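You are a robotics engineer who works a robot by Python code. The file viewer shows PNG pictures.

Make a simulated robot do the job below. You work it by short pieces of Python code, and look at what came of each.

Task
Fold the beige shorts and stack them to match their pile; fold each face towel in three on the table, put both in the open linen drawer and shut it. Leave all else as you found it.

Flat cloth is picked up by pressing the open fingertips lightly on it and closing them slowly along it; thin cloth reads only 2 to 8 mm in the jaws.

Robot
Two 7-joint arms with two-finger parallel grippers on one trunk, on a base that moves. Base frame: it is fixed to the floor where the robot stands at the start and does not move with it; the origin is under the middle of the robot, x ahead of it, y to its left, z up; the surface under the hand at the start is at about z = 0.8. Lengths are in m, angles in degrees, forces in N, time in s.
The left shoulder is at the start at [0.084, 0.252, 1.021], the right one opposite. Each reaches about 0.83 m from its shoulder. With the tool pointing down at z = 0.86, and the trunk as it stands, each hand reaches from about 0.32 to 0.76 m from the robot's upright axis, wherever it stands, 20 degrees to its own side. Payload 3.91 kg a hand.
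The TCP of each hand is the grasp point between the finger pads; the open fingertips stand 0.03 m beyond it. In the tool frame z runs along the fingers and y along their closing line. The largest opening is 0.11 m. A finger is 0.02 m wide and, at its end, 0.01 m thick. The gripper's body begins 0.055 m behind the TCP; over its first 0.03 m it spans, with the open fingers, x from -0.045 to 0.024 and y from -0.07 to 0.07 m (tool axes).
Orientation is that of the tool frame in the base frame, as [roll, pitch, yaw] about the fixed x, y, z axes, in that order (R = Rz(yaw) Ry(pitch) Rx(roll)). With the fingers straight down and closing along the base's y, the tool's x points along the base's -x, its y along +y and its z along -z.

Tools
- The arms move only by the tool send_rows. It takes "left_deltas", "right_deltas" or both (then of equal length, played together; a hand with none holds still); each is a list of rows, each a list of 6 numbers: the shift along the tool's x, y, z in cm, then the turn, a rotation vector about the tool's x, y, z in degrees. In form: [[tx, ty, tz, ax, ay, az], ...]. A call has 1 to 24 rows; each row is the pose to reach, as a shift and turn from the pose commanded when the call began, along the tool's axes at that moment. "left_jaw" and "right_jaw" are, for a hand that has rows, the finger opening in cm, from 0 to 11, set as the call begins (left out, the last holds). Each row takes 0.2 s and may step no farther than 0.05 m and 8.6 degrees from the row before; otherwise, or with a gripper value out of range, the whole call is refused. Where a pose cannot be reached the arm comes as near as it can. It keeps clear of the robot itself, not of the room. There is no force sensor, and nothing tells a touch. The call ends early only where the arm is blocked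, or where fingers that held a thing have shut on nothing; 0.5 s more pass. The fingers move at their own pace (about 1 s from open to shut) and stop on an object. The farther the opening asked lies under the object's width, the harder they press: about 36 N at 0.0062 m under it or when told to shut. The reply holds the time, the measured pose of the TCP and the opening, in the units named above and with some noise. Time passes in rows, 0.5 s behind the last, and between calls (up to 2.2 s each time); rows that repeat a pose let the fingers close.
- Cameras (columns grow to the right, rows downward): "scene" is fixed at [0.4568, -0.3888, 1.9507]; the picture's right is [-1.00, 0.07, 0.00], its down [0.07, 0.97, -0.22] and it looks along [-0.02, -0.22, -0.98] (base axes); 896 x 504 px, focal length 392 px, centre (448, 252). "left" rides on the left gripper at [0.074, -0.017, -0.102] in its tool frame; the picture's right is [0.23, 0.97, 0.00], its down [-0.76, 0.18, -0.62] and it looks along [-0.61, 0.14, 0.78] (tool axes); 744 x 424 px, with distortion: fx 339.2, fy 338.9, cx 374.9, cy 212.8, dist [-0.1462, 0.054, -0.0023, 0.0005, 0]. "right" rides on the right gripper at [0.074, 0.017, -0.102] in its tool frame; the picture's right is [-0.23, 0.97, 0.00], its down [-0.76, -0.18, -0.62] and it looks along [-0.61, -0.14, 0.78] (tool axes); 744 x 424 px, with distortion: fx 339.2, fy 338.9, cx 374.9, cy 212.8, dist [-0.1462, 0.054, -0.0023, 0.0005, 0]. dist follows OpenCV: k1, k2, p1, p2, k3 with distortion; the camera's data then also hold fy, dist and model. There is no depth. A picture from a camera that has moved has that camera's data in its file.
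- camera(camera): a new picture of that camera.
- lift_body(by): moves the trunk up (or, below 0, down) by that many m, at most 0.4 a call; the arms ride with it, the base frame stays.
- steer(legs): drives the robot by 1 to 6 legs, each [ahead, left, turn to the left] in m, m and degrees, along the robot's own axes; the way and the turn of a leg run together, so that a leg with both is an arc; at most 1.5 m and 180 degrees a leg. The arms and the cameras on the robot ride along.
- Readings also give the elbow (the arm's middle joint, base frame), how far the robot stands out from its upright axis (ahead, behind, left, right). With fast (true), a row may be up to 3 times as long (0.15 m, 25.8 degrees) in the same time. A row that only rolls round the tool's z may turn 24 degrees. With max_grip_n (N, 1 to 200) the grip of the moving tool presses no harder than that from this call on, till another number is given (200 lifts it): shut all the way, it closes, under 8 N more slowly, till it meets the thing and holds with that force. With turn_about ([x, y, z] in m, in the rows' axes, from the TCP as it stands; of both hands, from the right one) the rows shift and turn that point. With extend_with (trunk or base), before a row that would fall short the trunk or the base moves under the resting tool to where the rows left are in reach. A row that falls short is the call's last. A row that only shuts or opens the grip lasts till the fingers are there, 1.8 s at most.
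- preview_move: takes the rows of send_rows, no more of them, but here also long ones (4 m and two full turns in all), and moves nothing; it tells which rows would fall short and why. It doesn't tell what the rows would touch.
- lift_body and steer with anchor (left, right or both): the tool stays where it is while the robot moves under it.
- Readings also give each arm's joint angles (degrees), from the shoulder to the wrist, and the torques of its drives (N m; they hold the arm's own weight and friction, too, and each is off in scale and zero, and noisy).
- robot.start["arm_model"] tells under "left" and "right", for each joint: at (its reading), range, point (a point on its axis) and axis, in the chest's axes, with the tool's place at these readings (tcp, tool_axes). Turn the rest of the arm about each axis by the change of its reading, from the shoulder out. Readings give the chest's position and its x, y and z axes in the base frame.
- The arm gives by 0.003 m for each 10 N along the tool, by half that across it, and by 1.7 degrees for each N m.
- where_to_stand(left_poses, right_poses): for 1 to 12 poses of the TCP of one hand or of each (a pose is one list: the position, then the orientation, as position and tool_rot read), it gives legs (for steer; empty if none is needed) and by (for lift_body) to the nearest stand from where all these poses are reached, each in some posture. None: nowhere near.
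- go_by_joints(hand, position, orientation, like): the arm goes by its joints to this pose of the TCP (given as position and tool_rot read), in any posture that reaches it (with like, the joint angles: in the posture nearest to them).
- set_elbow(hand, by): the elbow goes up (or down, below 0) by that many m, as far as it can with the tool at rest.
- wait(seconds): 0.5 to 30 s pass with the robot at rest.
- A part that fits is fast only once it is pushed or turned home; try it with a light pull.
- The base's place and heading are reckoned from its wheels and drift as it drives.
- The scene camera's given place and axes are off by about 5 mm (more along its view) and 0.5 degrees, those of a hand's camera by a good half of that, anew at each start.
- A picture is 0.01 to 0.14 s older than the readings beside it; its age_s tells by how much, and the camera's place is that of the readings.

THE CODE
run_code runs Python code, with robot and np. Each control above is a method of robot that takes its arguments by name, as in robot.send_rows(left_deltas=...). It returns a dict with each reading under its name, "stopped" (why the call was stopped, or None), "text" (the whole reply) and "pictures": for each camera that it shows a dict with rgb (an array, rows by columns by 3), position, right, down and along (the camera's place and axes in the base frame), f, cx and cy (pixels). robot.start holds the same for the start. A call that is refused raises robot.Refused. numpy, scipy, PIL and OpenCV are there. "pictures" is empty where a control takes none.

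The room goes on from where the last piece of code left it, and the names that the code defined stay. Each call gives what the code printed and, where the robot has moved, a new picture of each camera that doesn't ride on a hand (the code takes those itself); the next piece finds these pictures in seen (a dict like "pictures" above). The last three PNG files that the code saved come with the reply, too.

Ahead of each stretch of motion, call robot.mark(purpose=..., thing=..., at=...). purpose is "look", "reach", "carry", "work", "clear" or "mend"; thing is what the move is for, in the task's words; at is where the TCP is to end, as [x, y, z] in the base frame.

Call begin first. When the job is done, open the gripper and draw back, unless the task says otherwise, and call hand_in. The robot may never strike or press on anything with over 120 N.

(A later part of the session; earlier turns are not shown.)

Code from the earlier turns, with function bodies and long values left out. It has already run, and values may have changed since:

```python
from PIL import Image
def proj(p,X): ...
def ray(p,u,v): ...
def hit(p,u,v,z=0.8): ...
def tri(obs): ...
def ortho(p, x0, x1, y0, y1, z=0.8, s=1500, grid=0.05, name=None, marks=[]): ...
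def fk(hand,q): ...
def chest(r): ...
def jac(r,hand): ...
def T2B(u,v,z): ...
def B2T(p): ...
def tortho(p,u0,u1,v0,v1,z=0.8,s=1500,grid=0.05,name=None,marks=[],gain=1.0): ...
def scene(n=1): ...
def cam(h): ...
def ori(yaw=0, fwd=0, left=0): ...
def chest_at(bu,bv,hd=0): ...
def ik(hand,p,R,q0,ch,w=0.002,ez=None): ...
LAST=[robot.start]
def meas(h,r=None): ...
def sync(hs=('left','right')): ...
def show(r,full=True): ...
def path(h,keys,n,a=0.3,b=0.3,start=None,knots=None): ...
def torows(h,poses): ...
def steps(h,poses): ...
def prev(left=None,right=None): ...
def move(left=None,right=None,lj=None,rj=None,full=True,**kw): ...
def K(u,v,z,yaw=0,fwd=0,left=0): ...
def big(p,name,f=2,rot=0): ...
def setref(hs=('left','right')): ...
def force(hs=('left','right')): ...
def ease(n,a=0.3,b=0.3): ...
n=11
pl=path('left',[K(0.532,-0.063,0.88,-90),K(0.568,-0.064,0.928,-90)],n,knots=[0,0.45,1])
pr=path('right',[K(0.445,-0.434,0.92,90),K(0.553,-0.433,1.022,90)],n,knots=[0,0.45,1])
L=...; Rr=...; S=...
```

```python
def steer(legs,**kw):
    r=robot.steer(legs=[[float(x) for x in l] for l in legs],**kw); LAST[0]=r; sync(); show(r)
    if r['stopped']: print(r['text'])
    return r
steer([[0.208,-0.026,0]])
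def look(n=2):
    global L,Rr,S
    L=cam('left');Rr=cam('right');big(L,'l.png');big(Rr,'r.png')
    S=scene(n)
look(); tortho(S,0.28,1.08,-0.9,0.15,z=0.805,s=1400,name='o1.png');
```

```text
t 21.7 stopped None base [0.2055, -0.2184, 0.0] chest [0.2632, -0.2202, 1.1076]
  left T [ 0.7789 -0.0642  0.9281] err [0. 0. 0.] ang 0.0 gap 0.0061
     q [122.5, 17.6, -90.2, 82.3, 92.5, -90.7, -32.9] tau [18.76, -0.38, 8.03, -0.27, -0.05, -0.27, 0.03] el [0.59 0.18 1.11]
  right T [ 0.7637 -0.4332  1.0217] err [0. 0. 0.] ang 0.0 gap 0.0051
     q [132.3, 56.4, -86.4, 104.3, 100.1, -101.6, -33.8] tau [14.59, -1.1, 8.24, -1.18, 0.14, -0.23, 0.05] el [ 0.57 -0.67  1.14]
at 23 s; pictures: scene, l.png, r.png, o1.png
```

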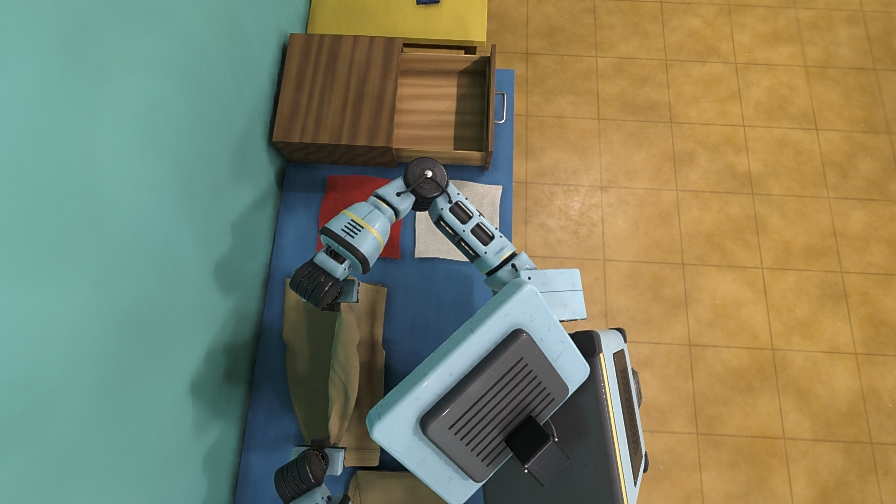

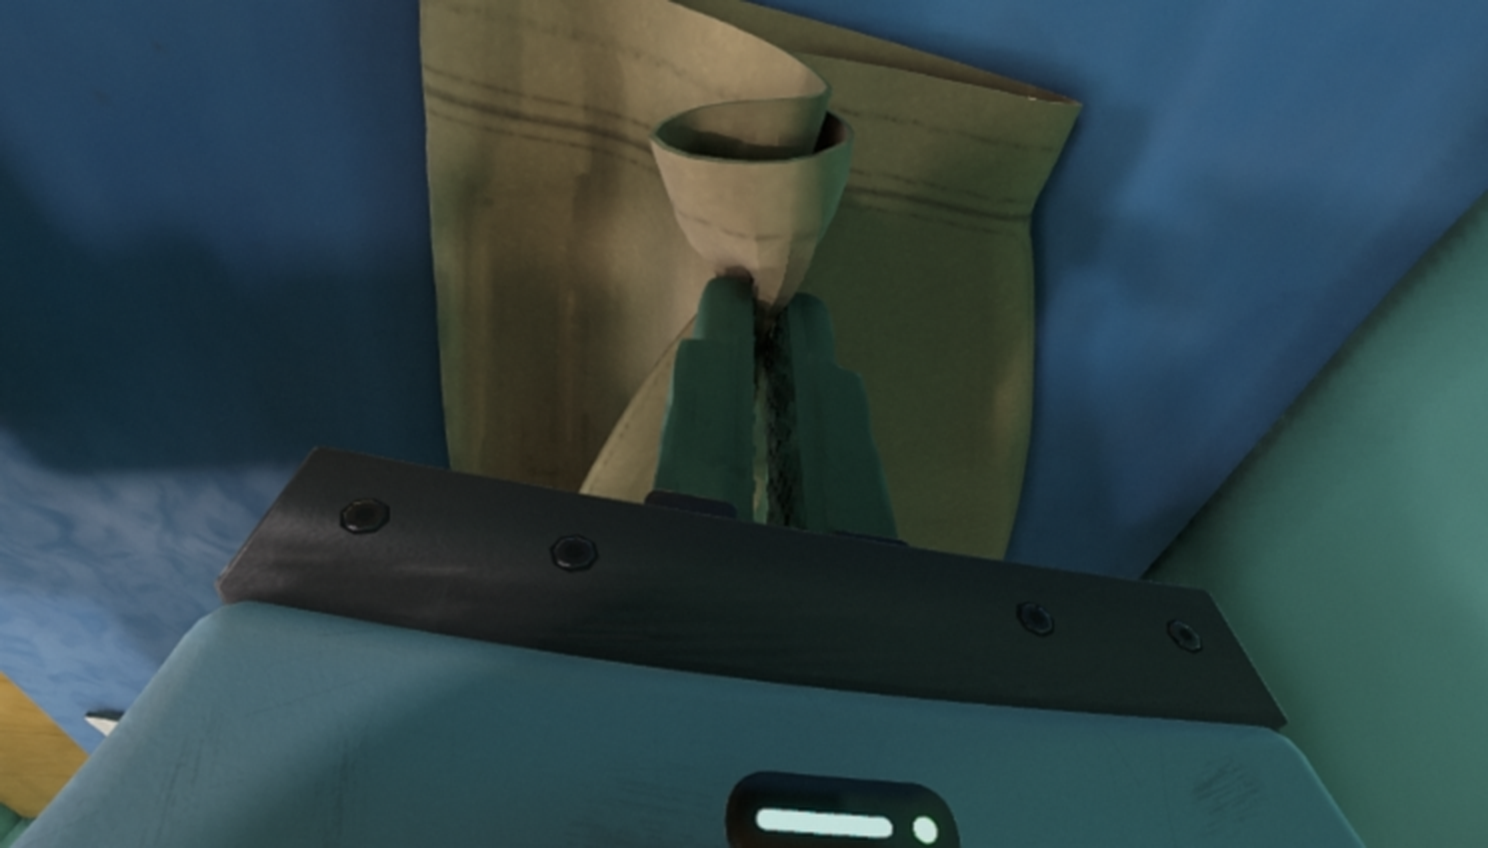

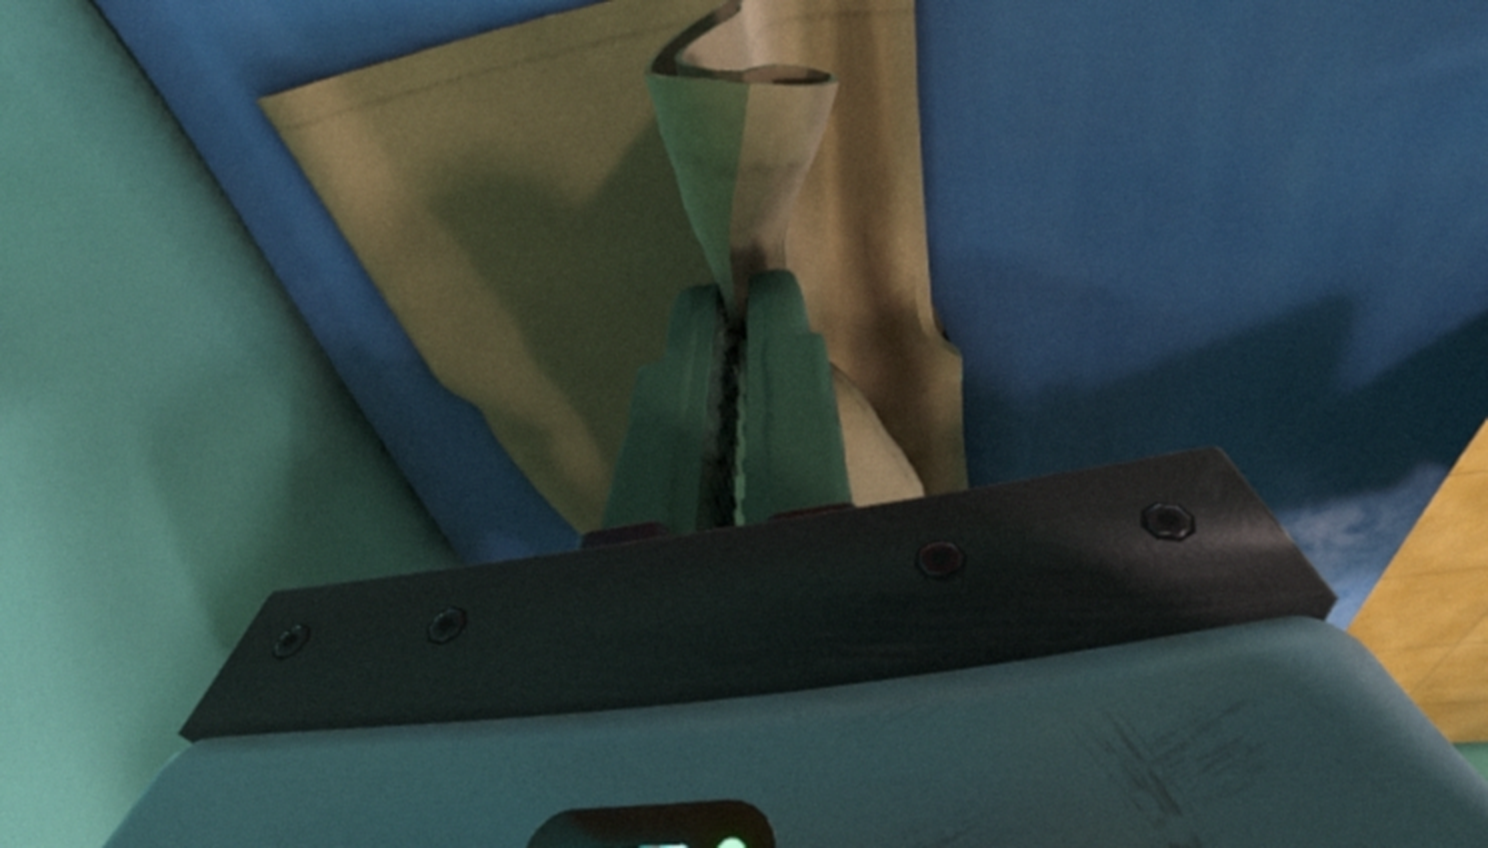

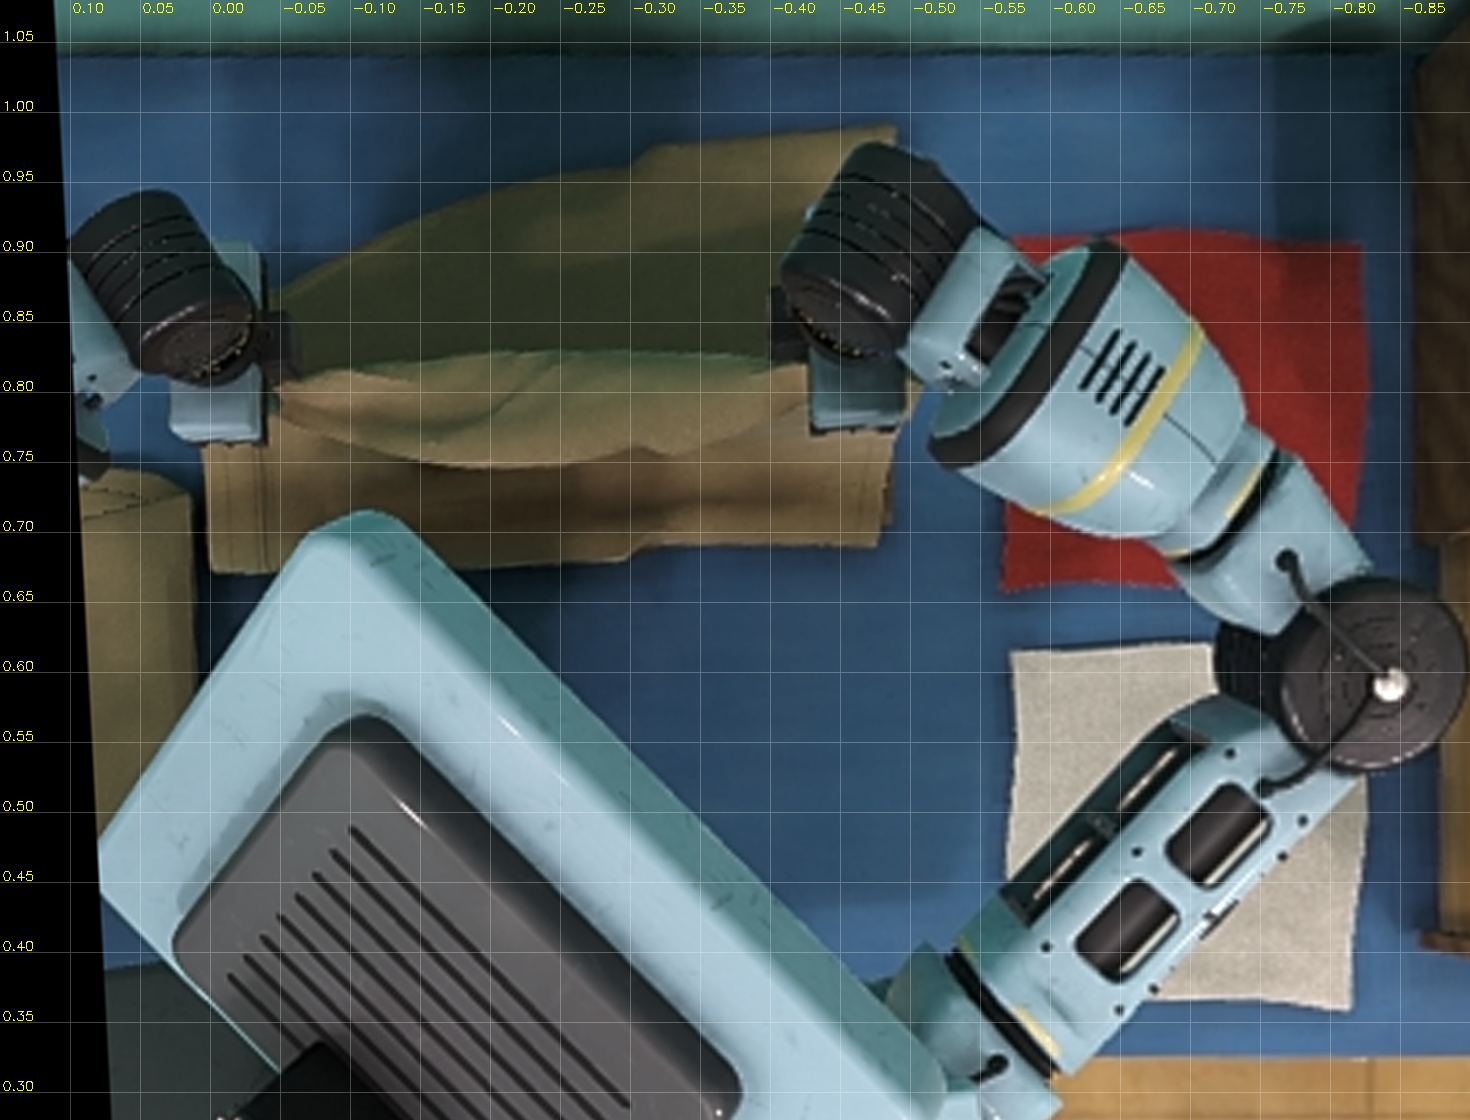

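```python
tortho(L,0.6,1.08,-0.3,0.1,z=0.805,s=2000,name='o2.png',gain=1.3)
tortho(Rr,0.6,1.08,-0.58,-0.1,z=0.805,s=2000,name='o3.png',gain=1.3);
```

```text
at 23 s; pictures: o2.png, o3.png
```

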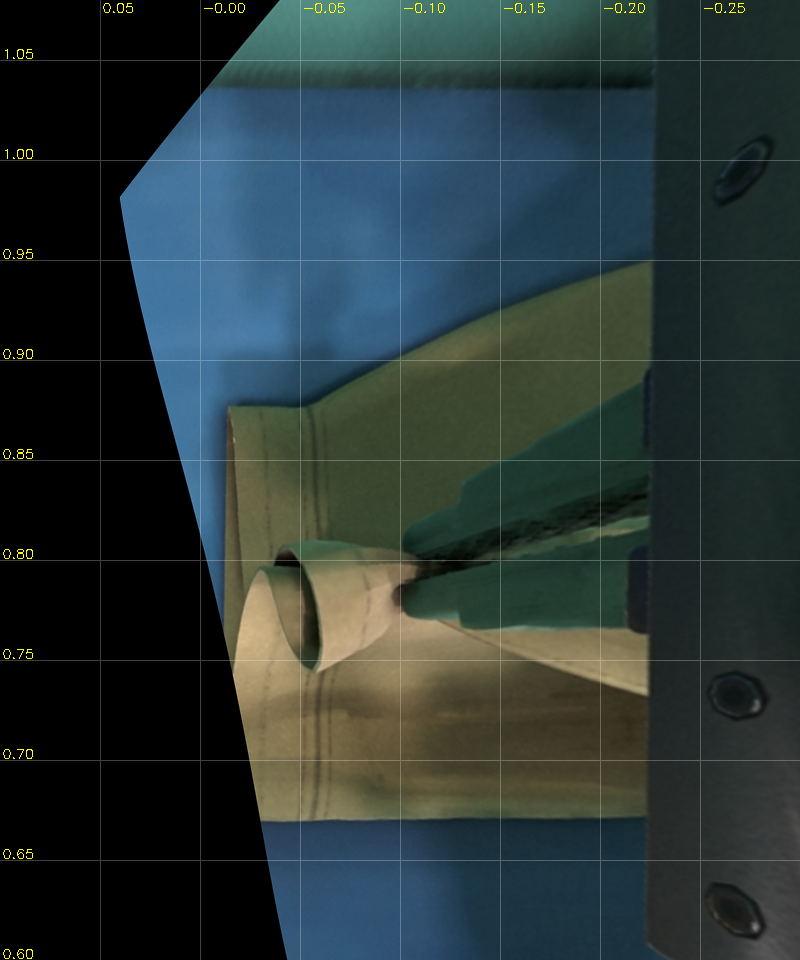

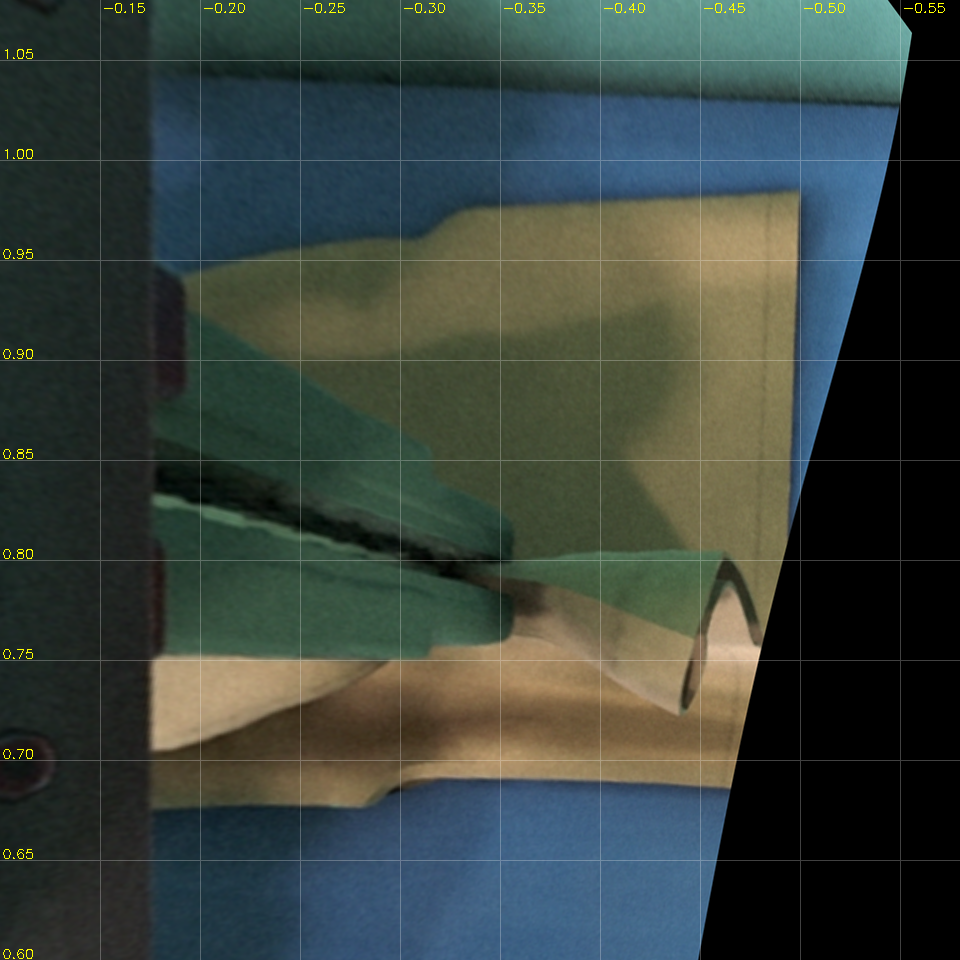

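```python
n=10
pl=path('left',[K(0.80,-0.066,0.90,-90),K(0.816,-0.067,0.866,-90)],n,knots=[0,0.55,1])
pr=path('right',[K(0.868,-0.437,0.955,90),K(0.928,-0.44,0.866,90)],n,knots=[0,0.55,1])
print([float(round(np.linalg.norm(a[0]-b[0]),3)) for a,b in zip(pl,pr)])
if prev(pl,pr):
    move(pl,pr)
    look(); tortho(S,0.58,1.08,-0.6,0.15,z=0.81,s=2000,name='o1.png');
```

```text
[0.381, 0.38, 0.379, 0.379, 0.381, 0.382, 0.385, 0.387, 0.389, 0.389]
left max step [0.012 0.119]
right max step [0.034 0.037]
every row is in reach
t 25.0 stopped None base [0.2059, -0.2185, 0.0] chest [0.2624, -0.2201, 1.1085]
  left T [ 0.8154 -0.0675  0.8663] err [-0.7 -0.5  0.3] ang 0.3 gap 0.0061
     q [116.7, 12.2, -92.5, 69.8, 87.9, -86.0, -39.5] tau [20.09, -1.18, 7.38, -0.05, -0.13, -0.33, -0.02] el [0.6  0.15 1.08]
  right T [ 0.928  -0.4396  0.8668] err [0.1 0.4 0.8] ang 0.1 gap 0.0051
     q [116.1, 34.9, -90.7, 56.6, 88.9, -85.8, -61.0] tau [20.57, 1.91, 6.34, 0.23, -0.25, -0.07, 0.17] el [ 0.65 -0.56  1.08]
at 25 s; pictures: scene, l.png, r.png, o1.png
```

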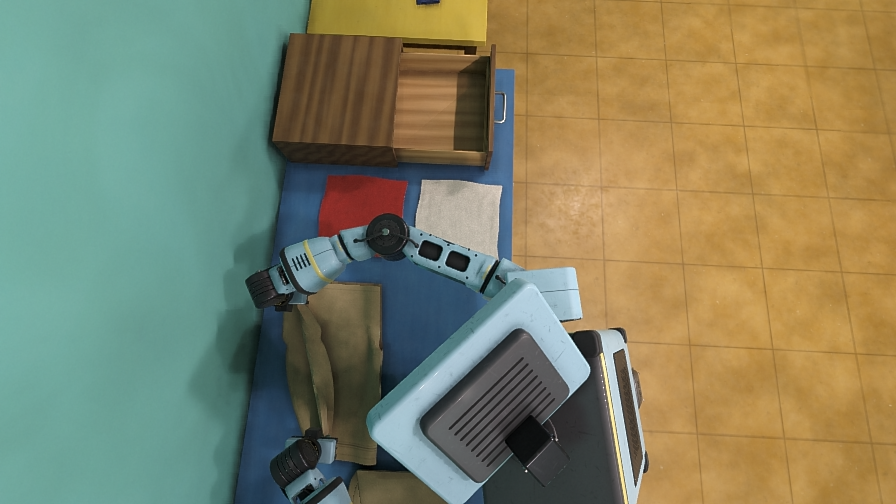

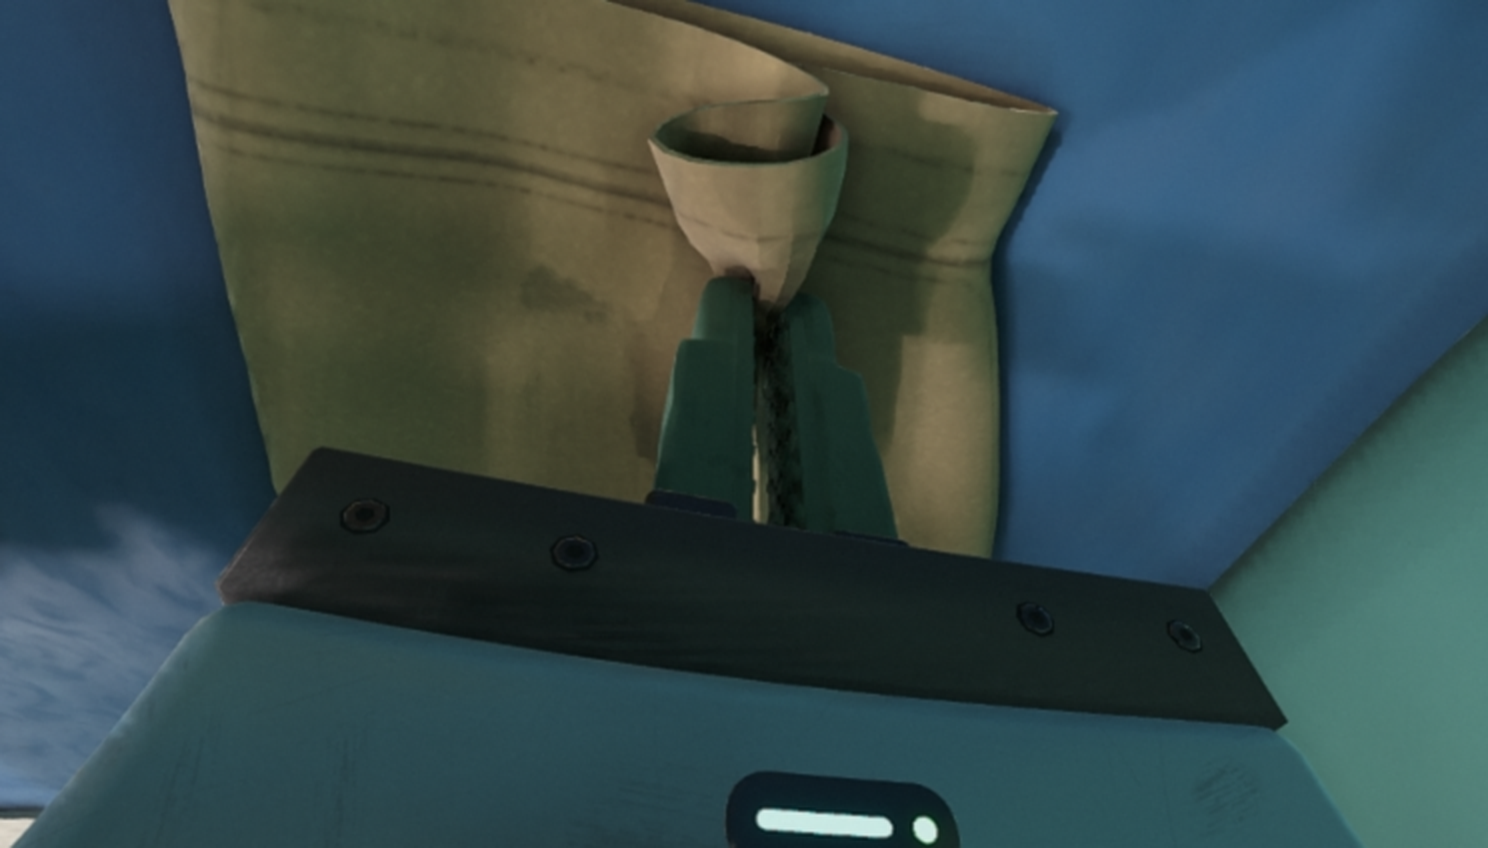

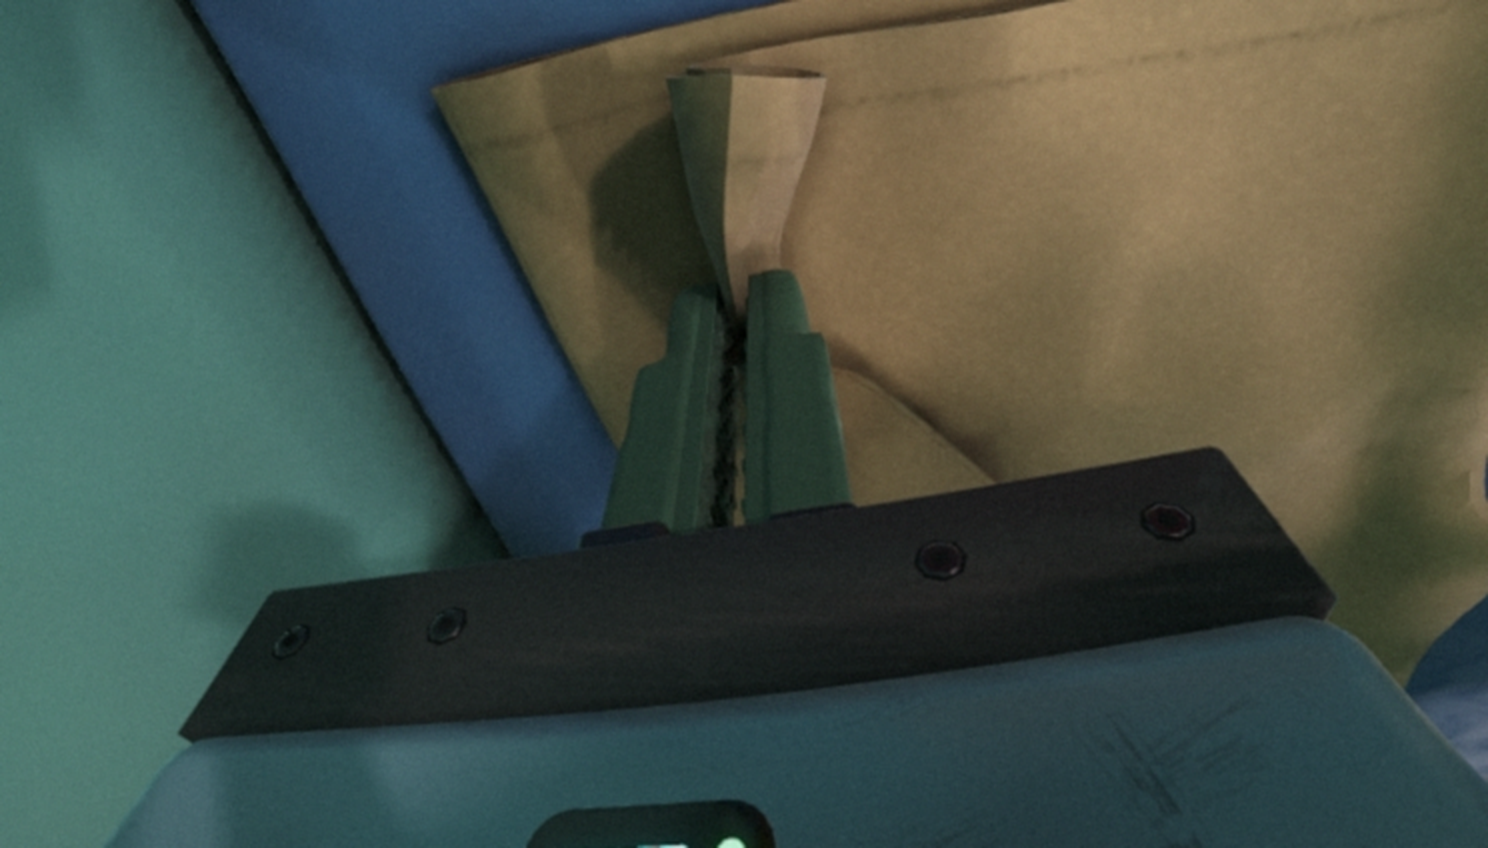

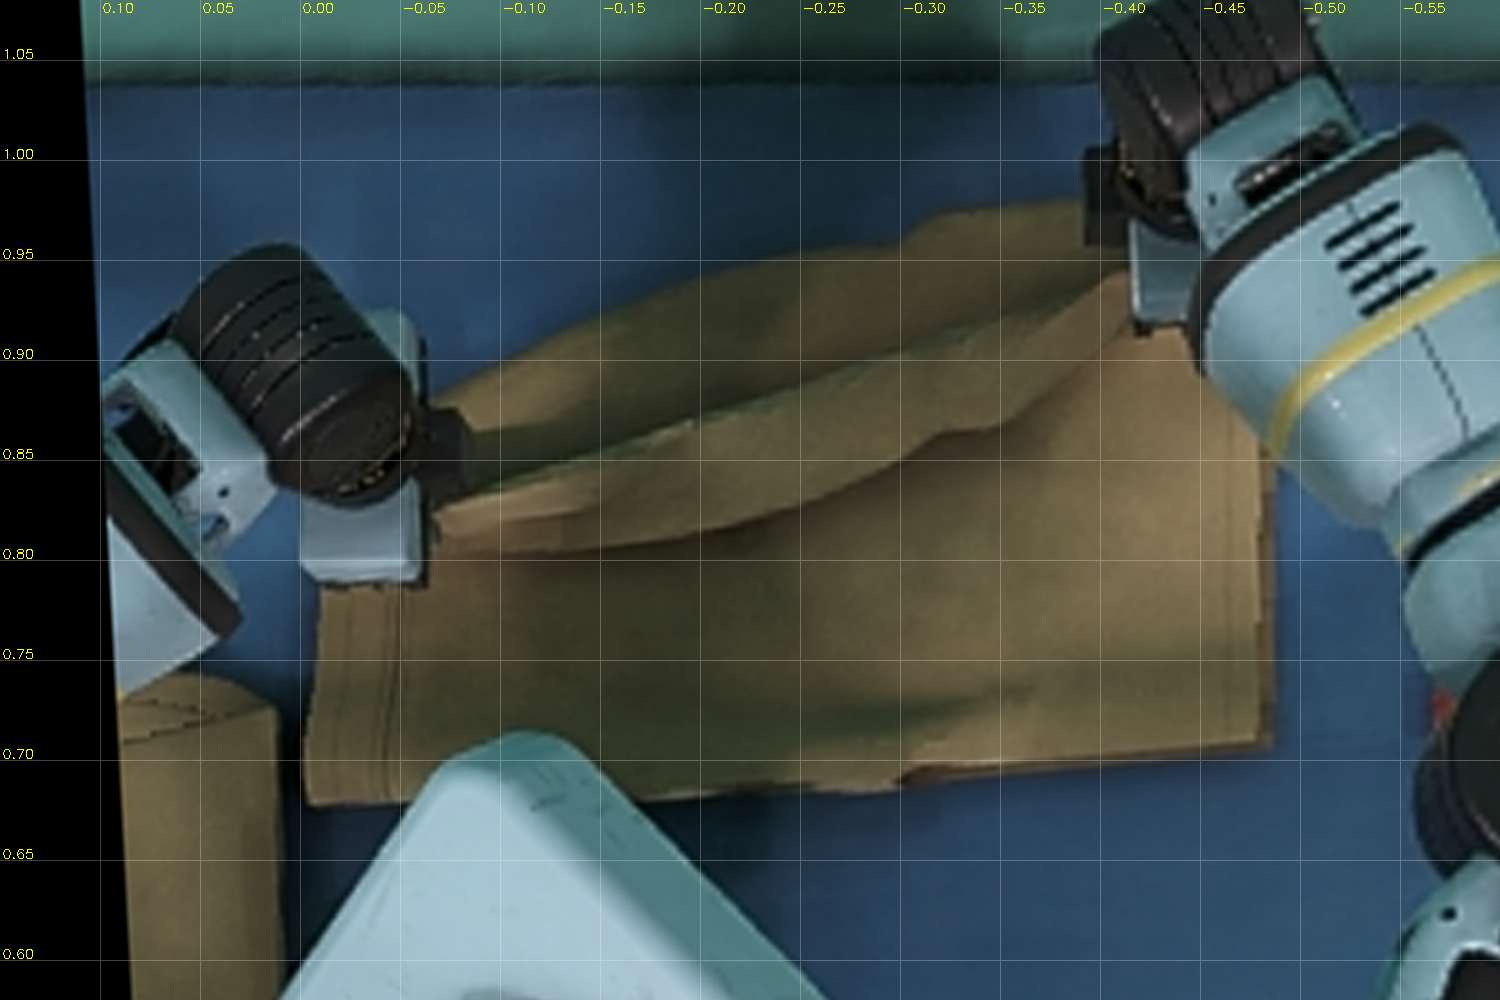

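```python
robot.mark(purpose='clear',thing='beige shorts',at=list(T2B(0.935,-0.44,0.885)))
n=4
pl=path('left',[K(0.826,-0.067,0.88,-90)],n,0.5,0.3)
pr=path('right',[K(0.936,-0.44,0.88,90,4)],n,0.5,0.3)
move(pl,pr,lj=8,rj=8,full=False)
look(); tortho(S,0.58,1.08,-0.6,0.15,z=0.81,s=2000,name='o1.png');
```

```text
t 26.2 stopped None base [0.2059, -0.2185, 0.0] chest [0.2625, -0.2201, 1.1085]
  left T [ 0.826  -0.0671  0.8809] err [ 0.  -0.1  0.9] ang 0.2 gap 0.0802
  right T [ 0.9362 -0.4399  0.8809] err [0.2 0.  0.9] ang 0.1 gap 0.0796
at 26 s; pictures: scene, l.png, r.png, o1.png
```

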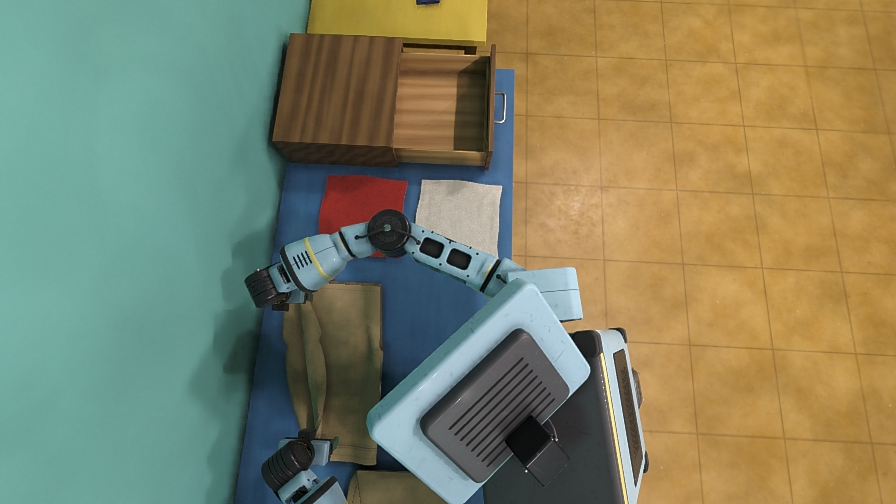

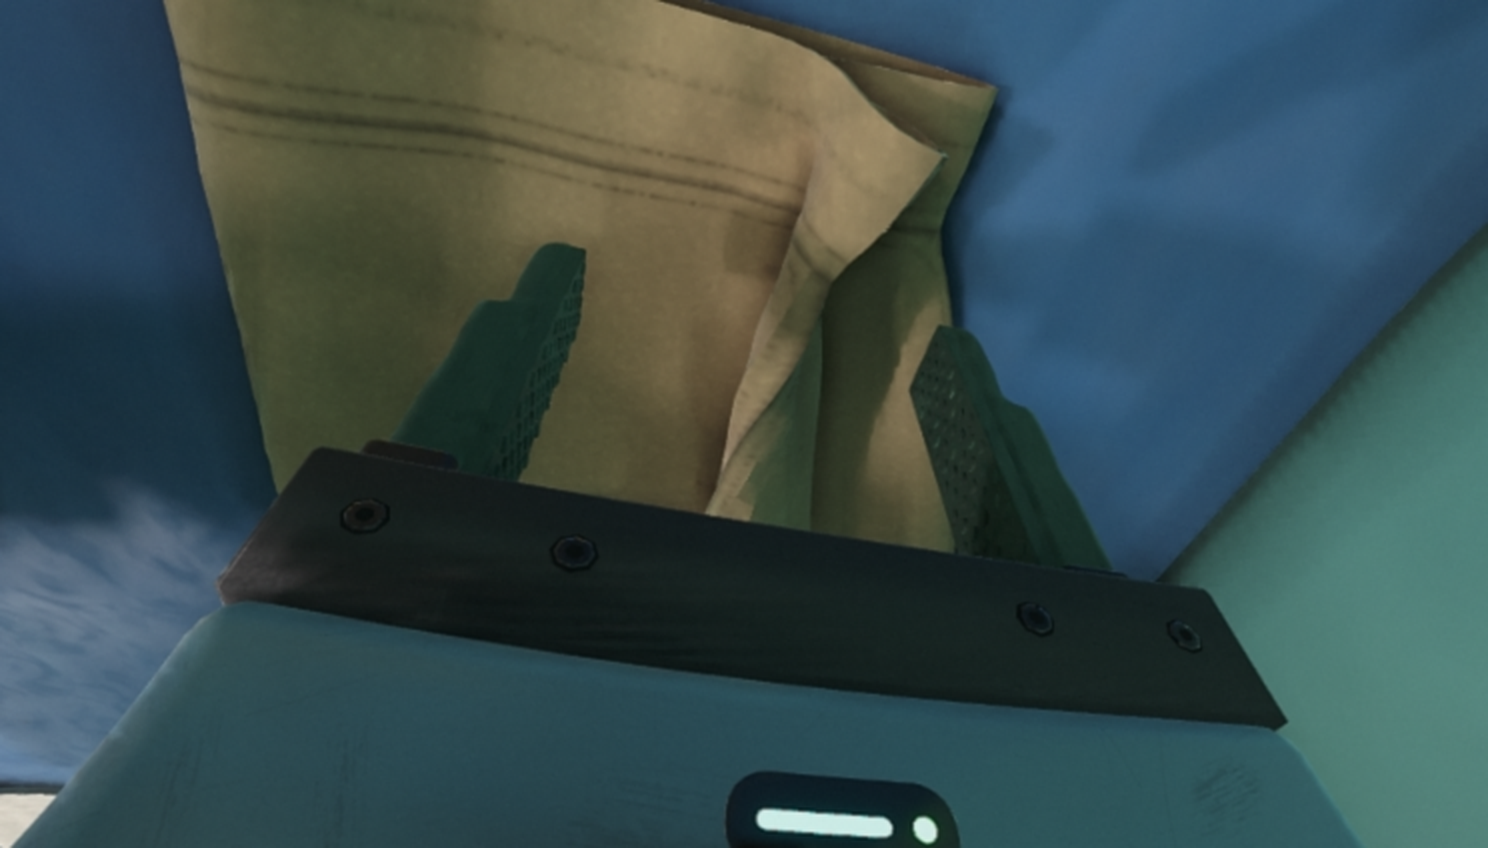

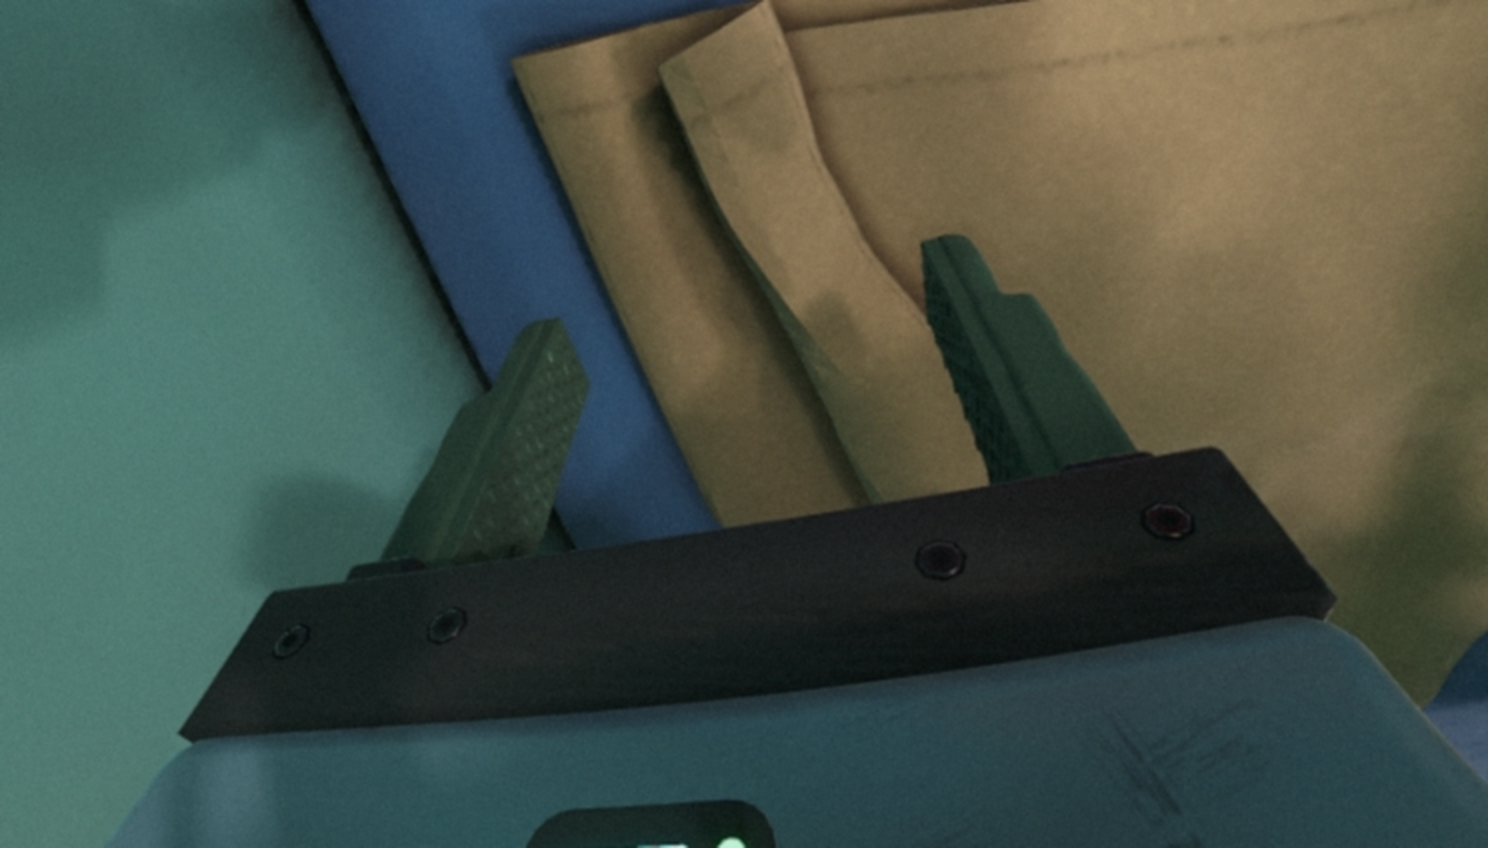

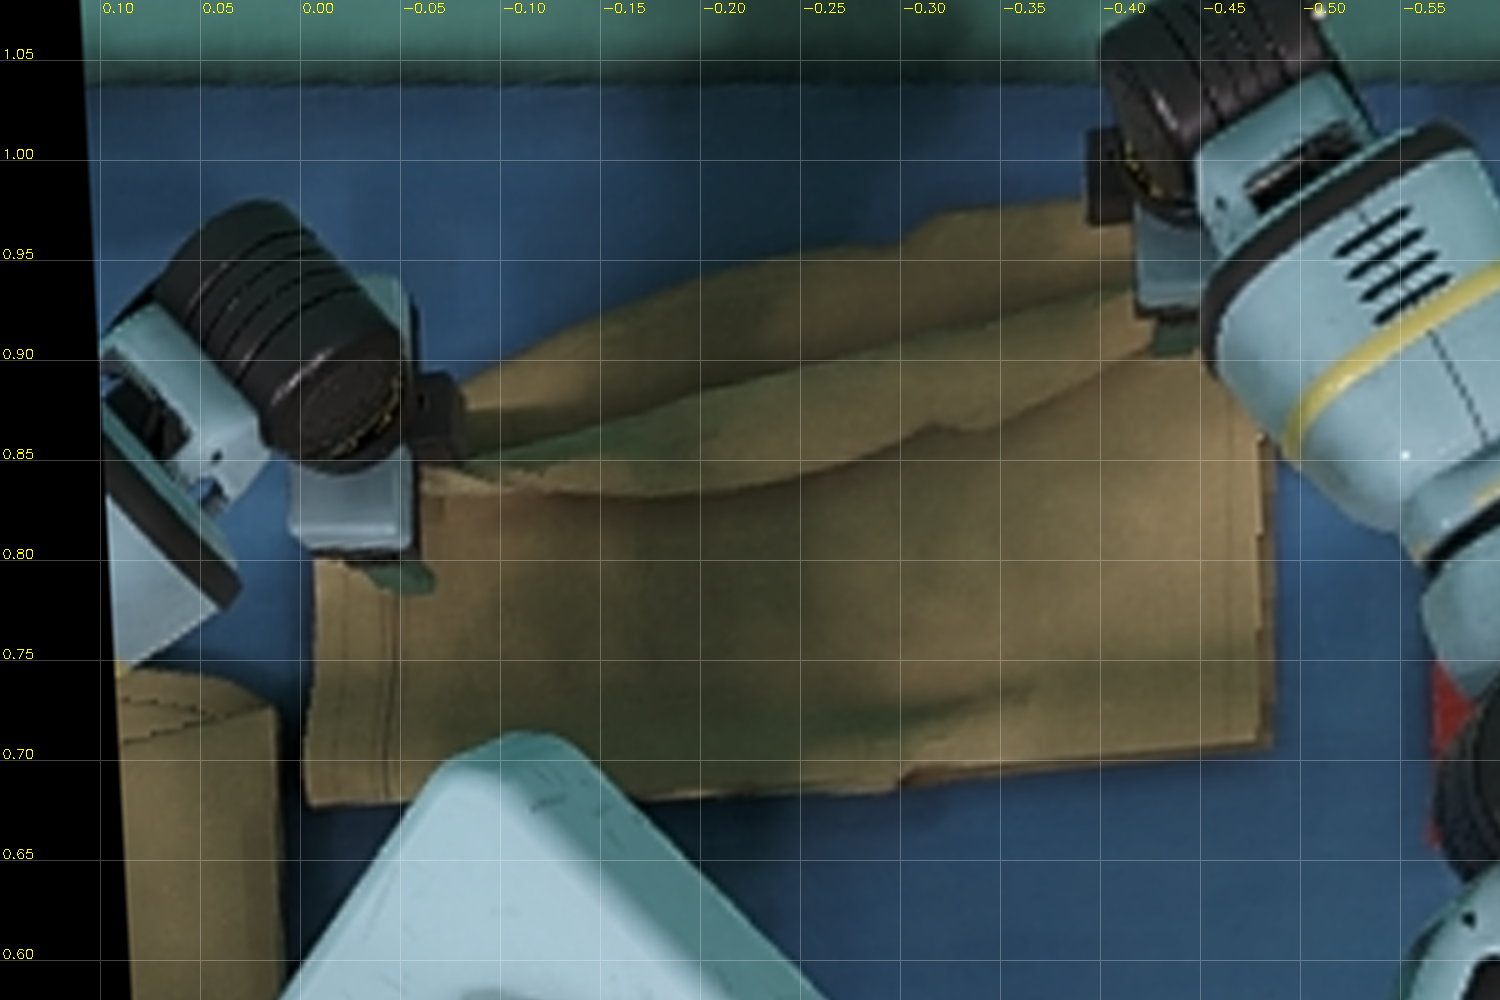

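```python
robot.mark(purpose='mend',thing='beige shorts',at=list(T2B(0.848,-0.395,0.842)))
n=17
pl=path('left',[K(0.805,-0.13,0.90,-40),K(0.797,-0.185,0.87,5),K(0.797,-0.19,0.843,10)],n,0.15,0.2)
pr=path('right',[K(0.895,-0.425,0.90,60),K(0.85,-0.40,0.87,20),K(0.848,-0.398,0.841,17)],n,0.15,0.2)
if prev(pl,pr):
    move(pl,pr,lj=9,rj=9)
    look(); tortho(S,0.58,1.08,-0.6,0.15,z=0.81,s=2000,name='o1.png');
```

```text
left max step [0.015 7.276]
right max step [0.014 5.454]
every row is in reach
t 30.0 stopped None base [0.2059, -0.2185, 0.0] chest [0.2625, -0.2201, 1.1083]
  left T [ 0.7971 -0.1899  0.8432] err [0.1 0.1 0.2] ang 0.4 gap 0.0904
     q [114.4, -4.9, -93.8, 59.3, 86.7, -84.4, 67.4] tau [19.42, -1.93, 6.76, 1.51, -0.02, -0.02, 0.06] el [0.61 0.05 1.07]
  right T [ 0.8478 -0.3976  0.8418] err [-0.1  0.4  0.8] ang 0.2 gap 0.0898
     q [113.9, 43.1, -92.2, 83.8, 86.3, -83.5, 31.1] tau [18.35, 1.65, 8.17, 0.21, 0.09, -0.07, 0.03] el [ 0.62 -0.6   1.07]
at 30 s; pictures: scene, l.png, r.png, o1.png
```

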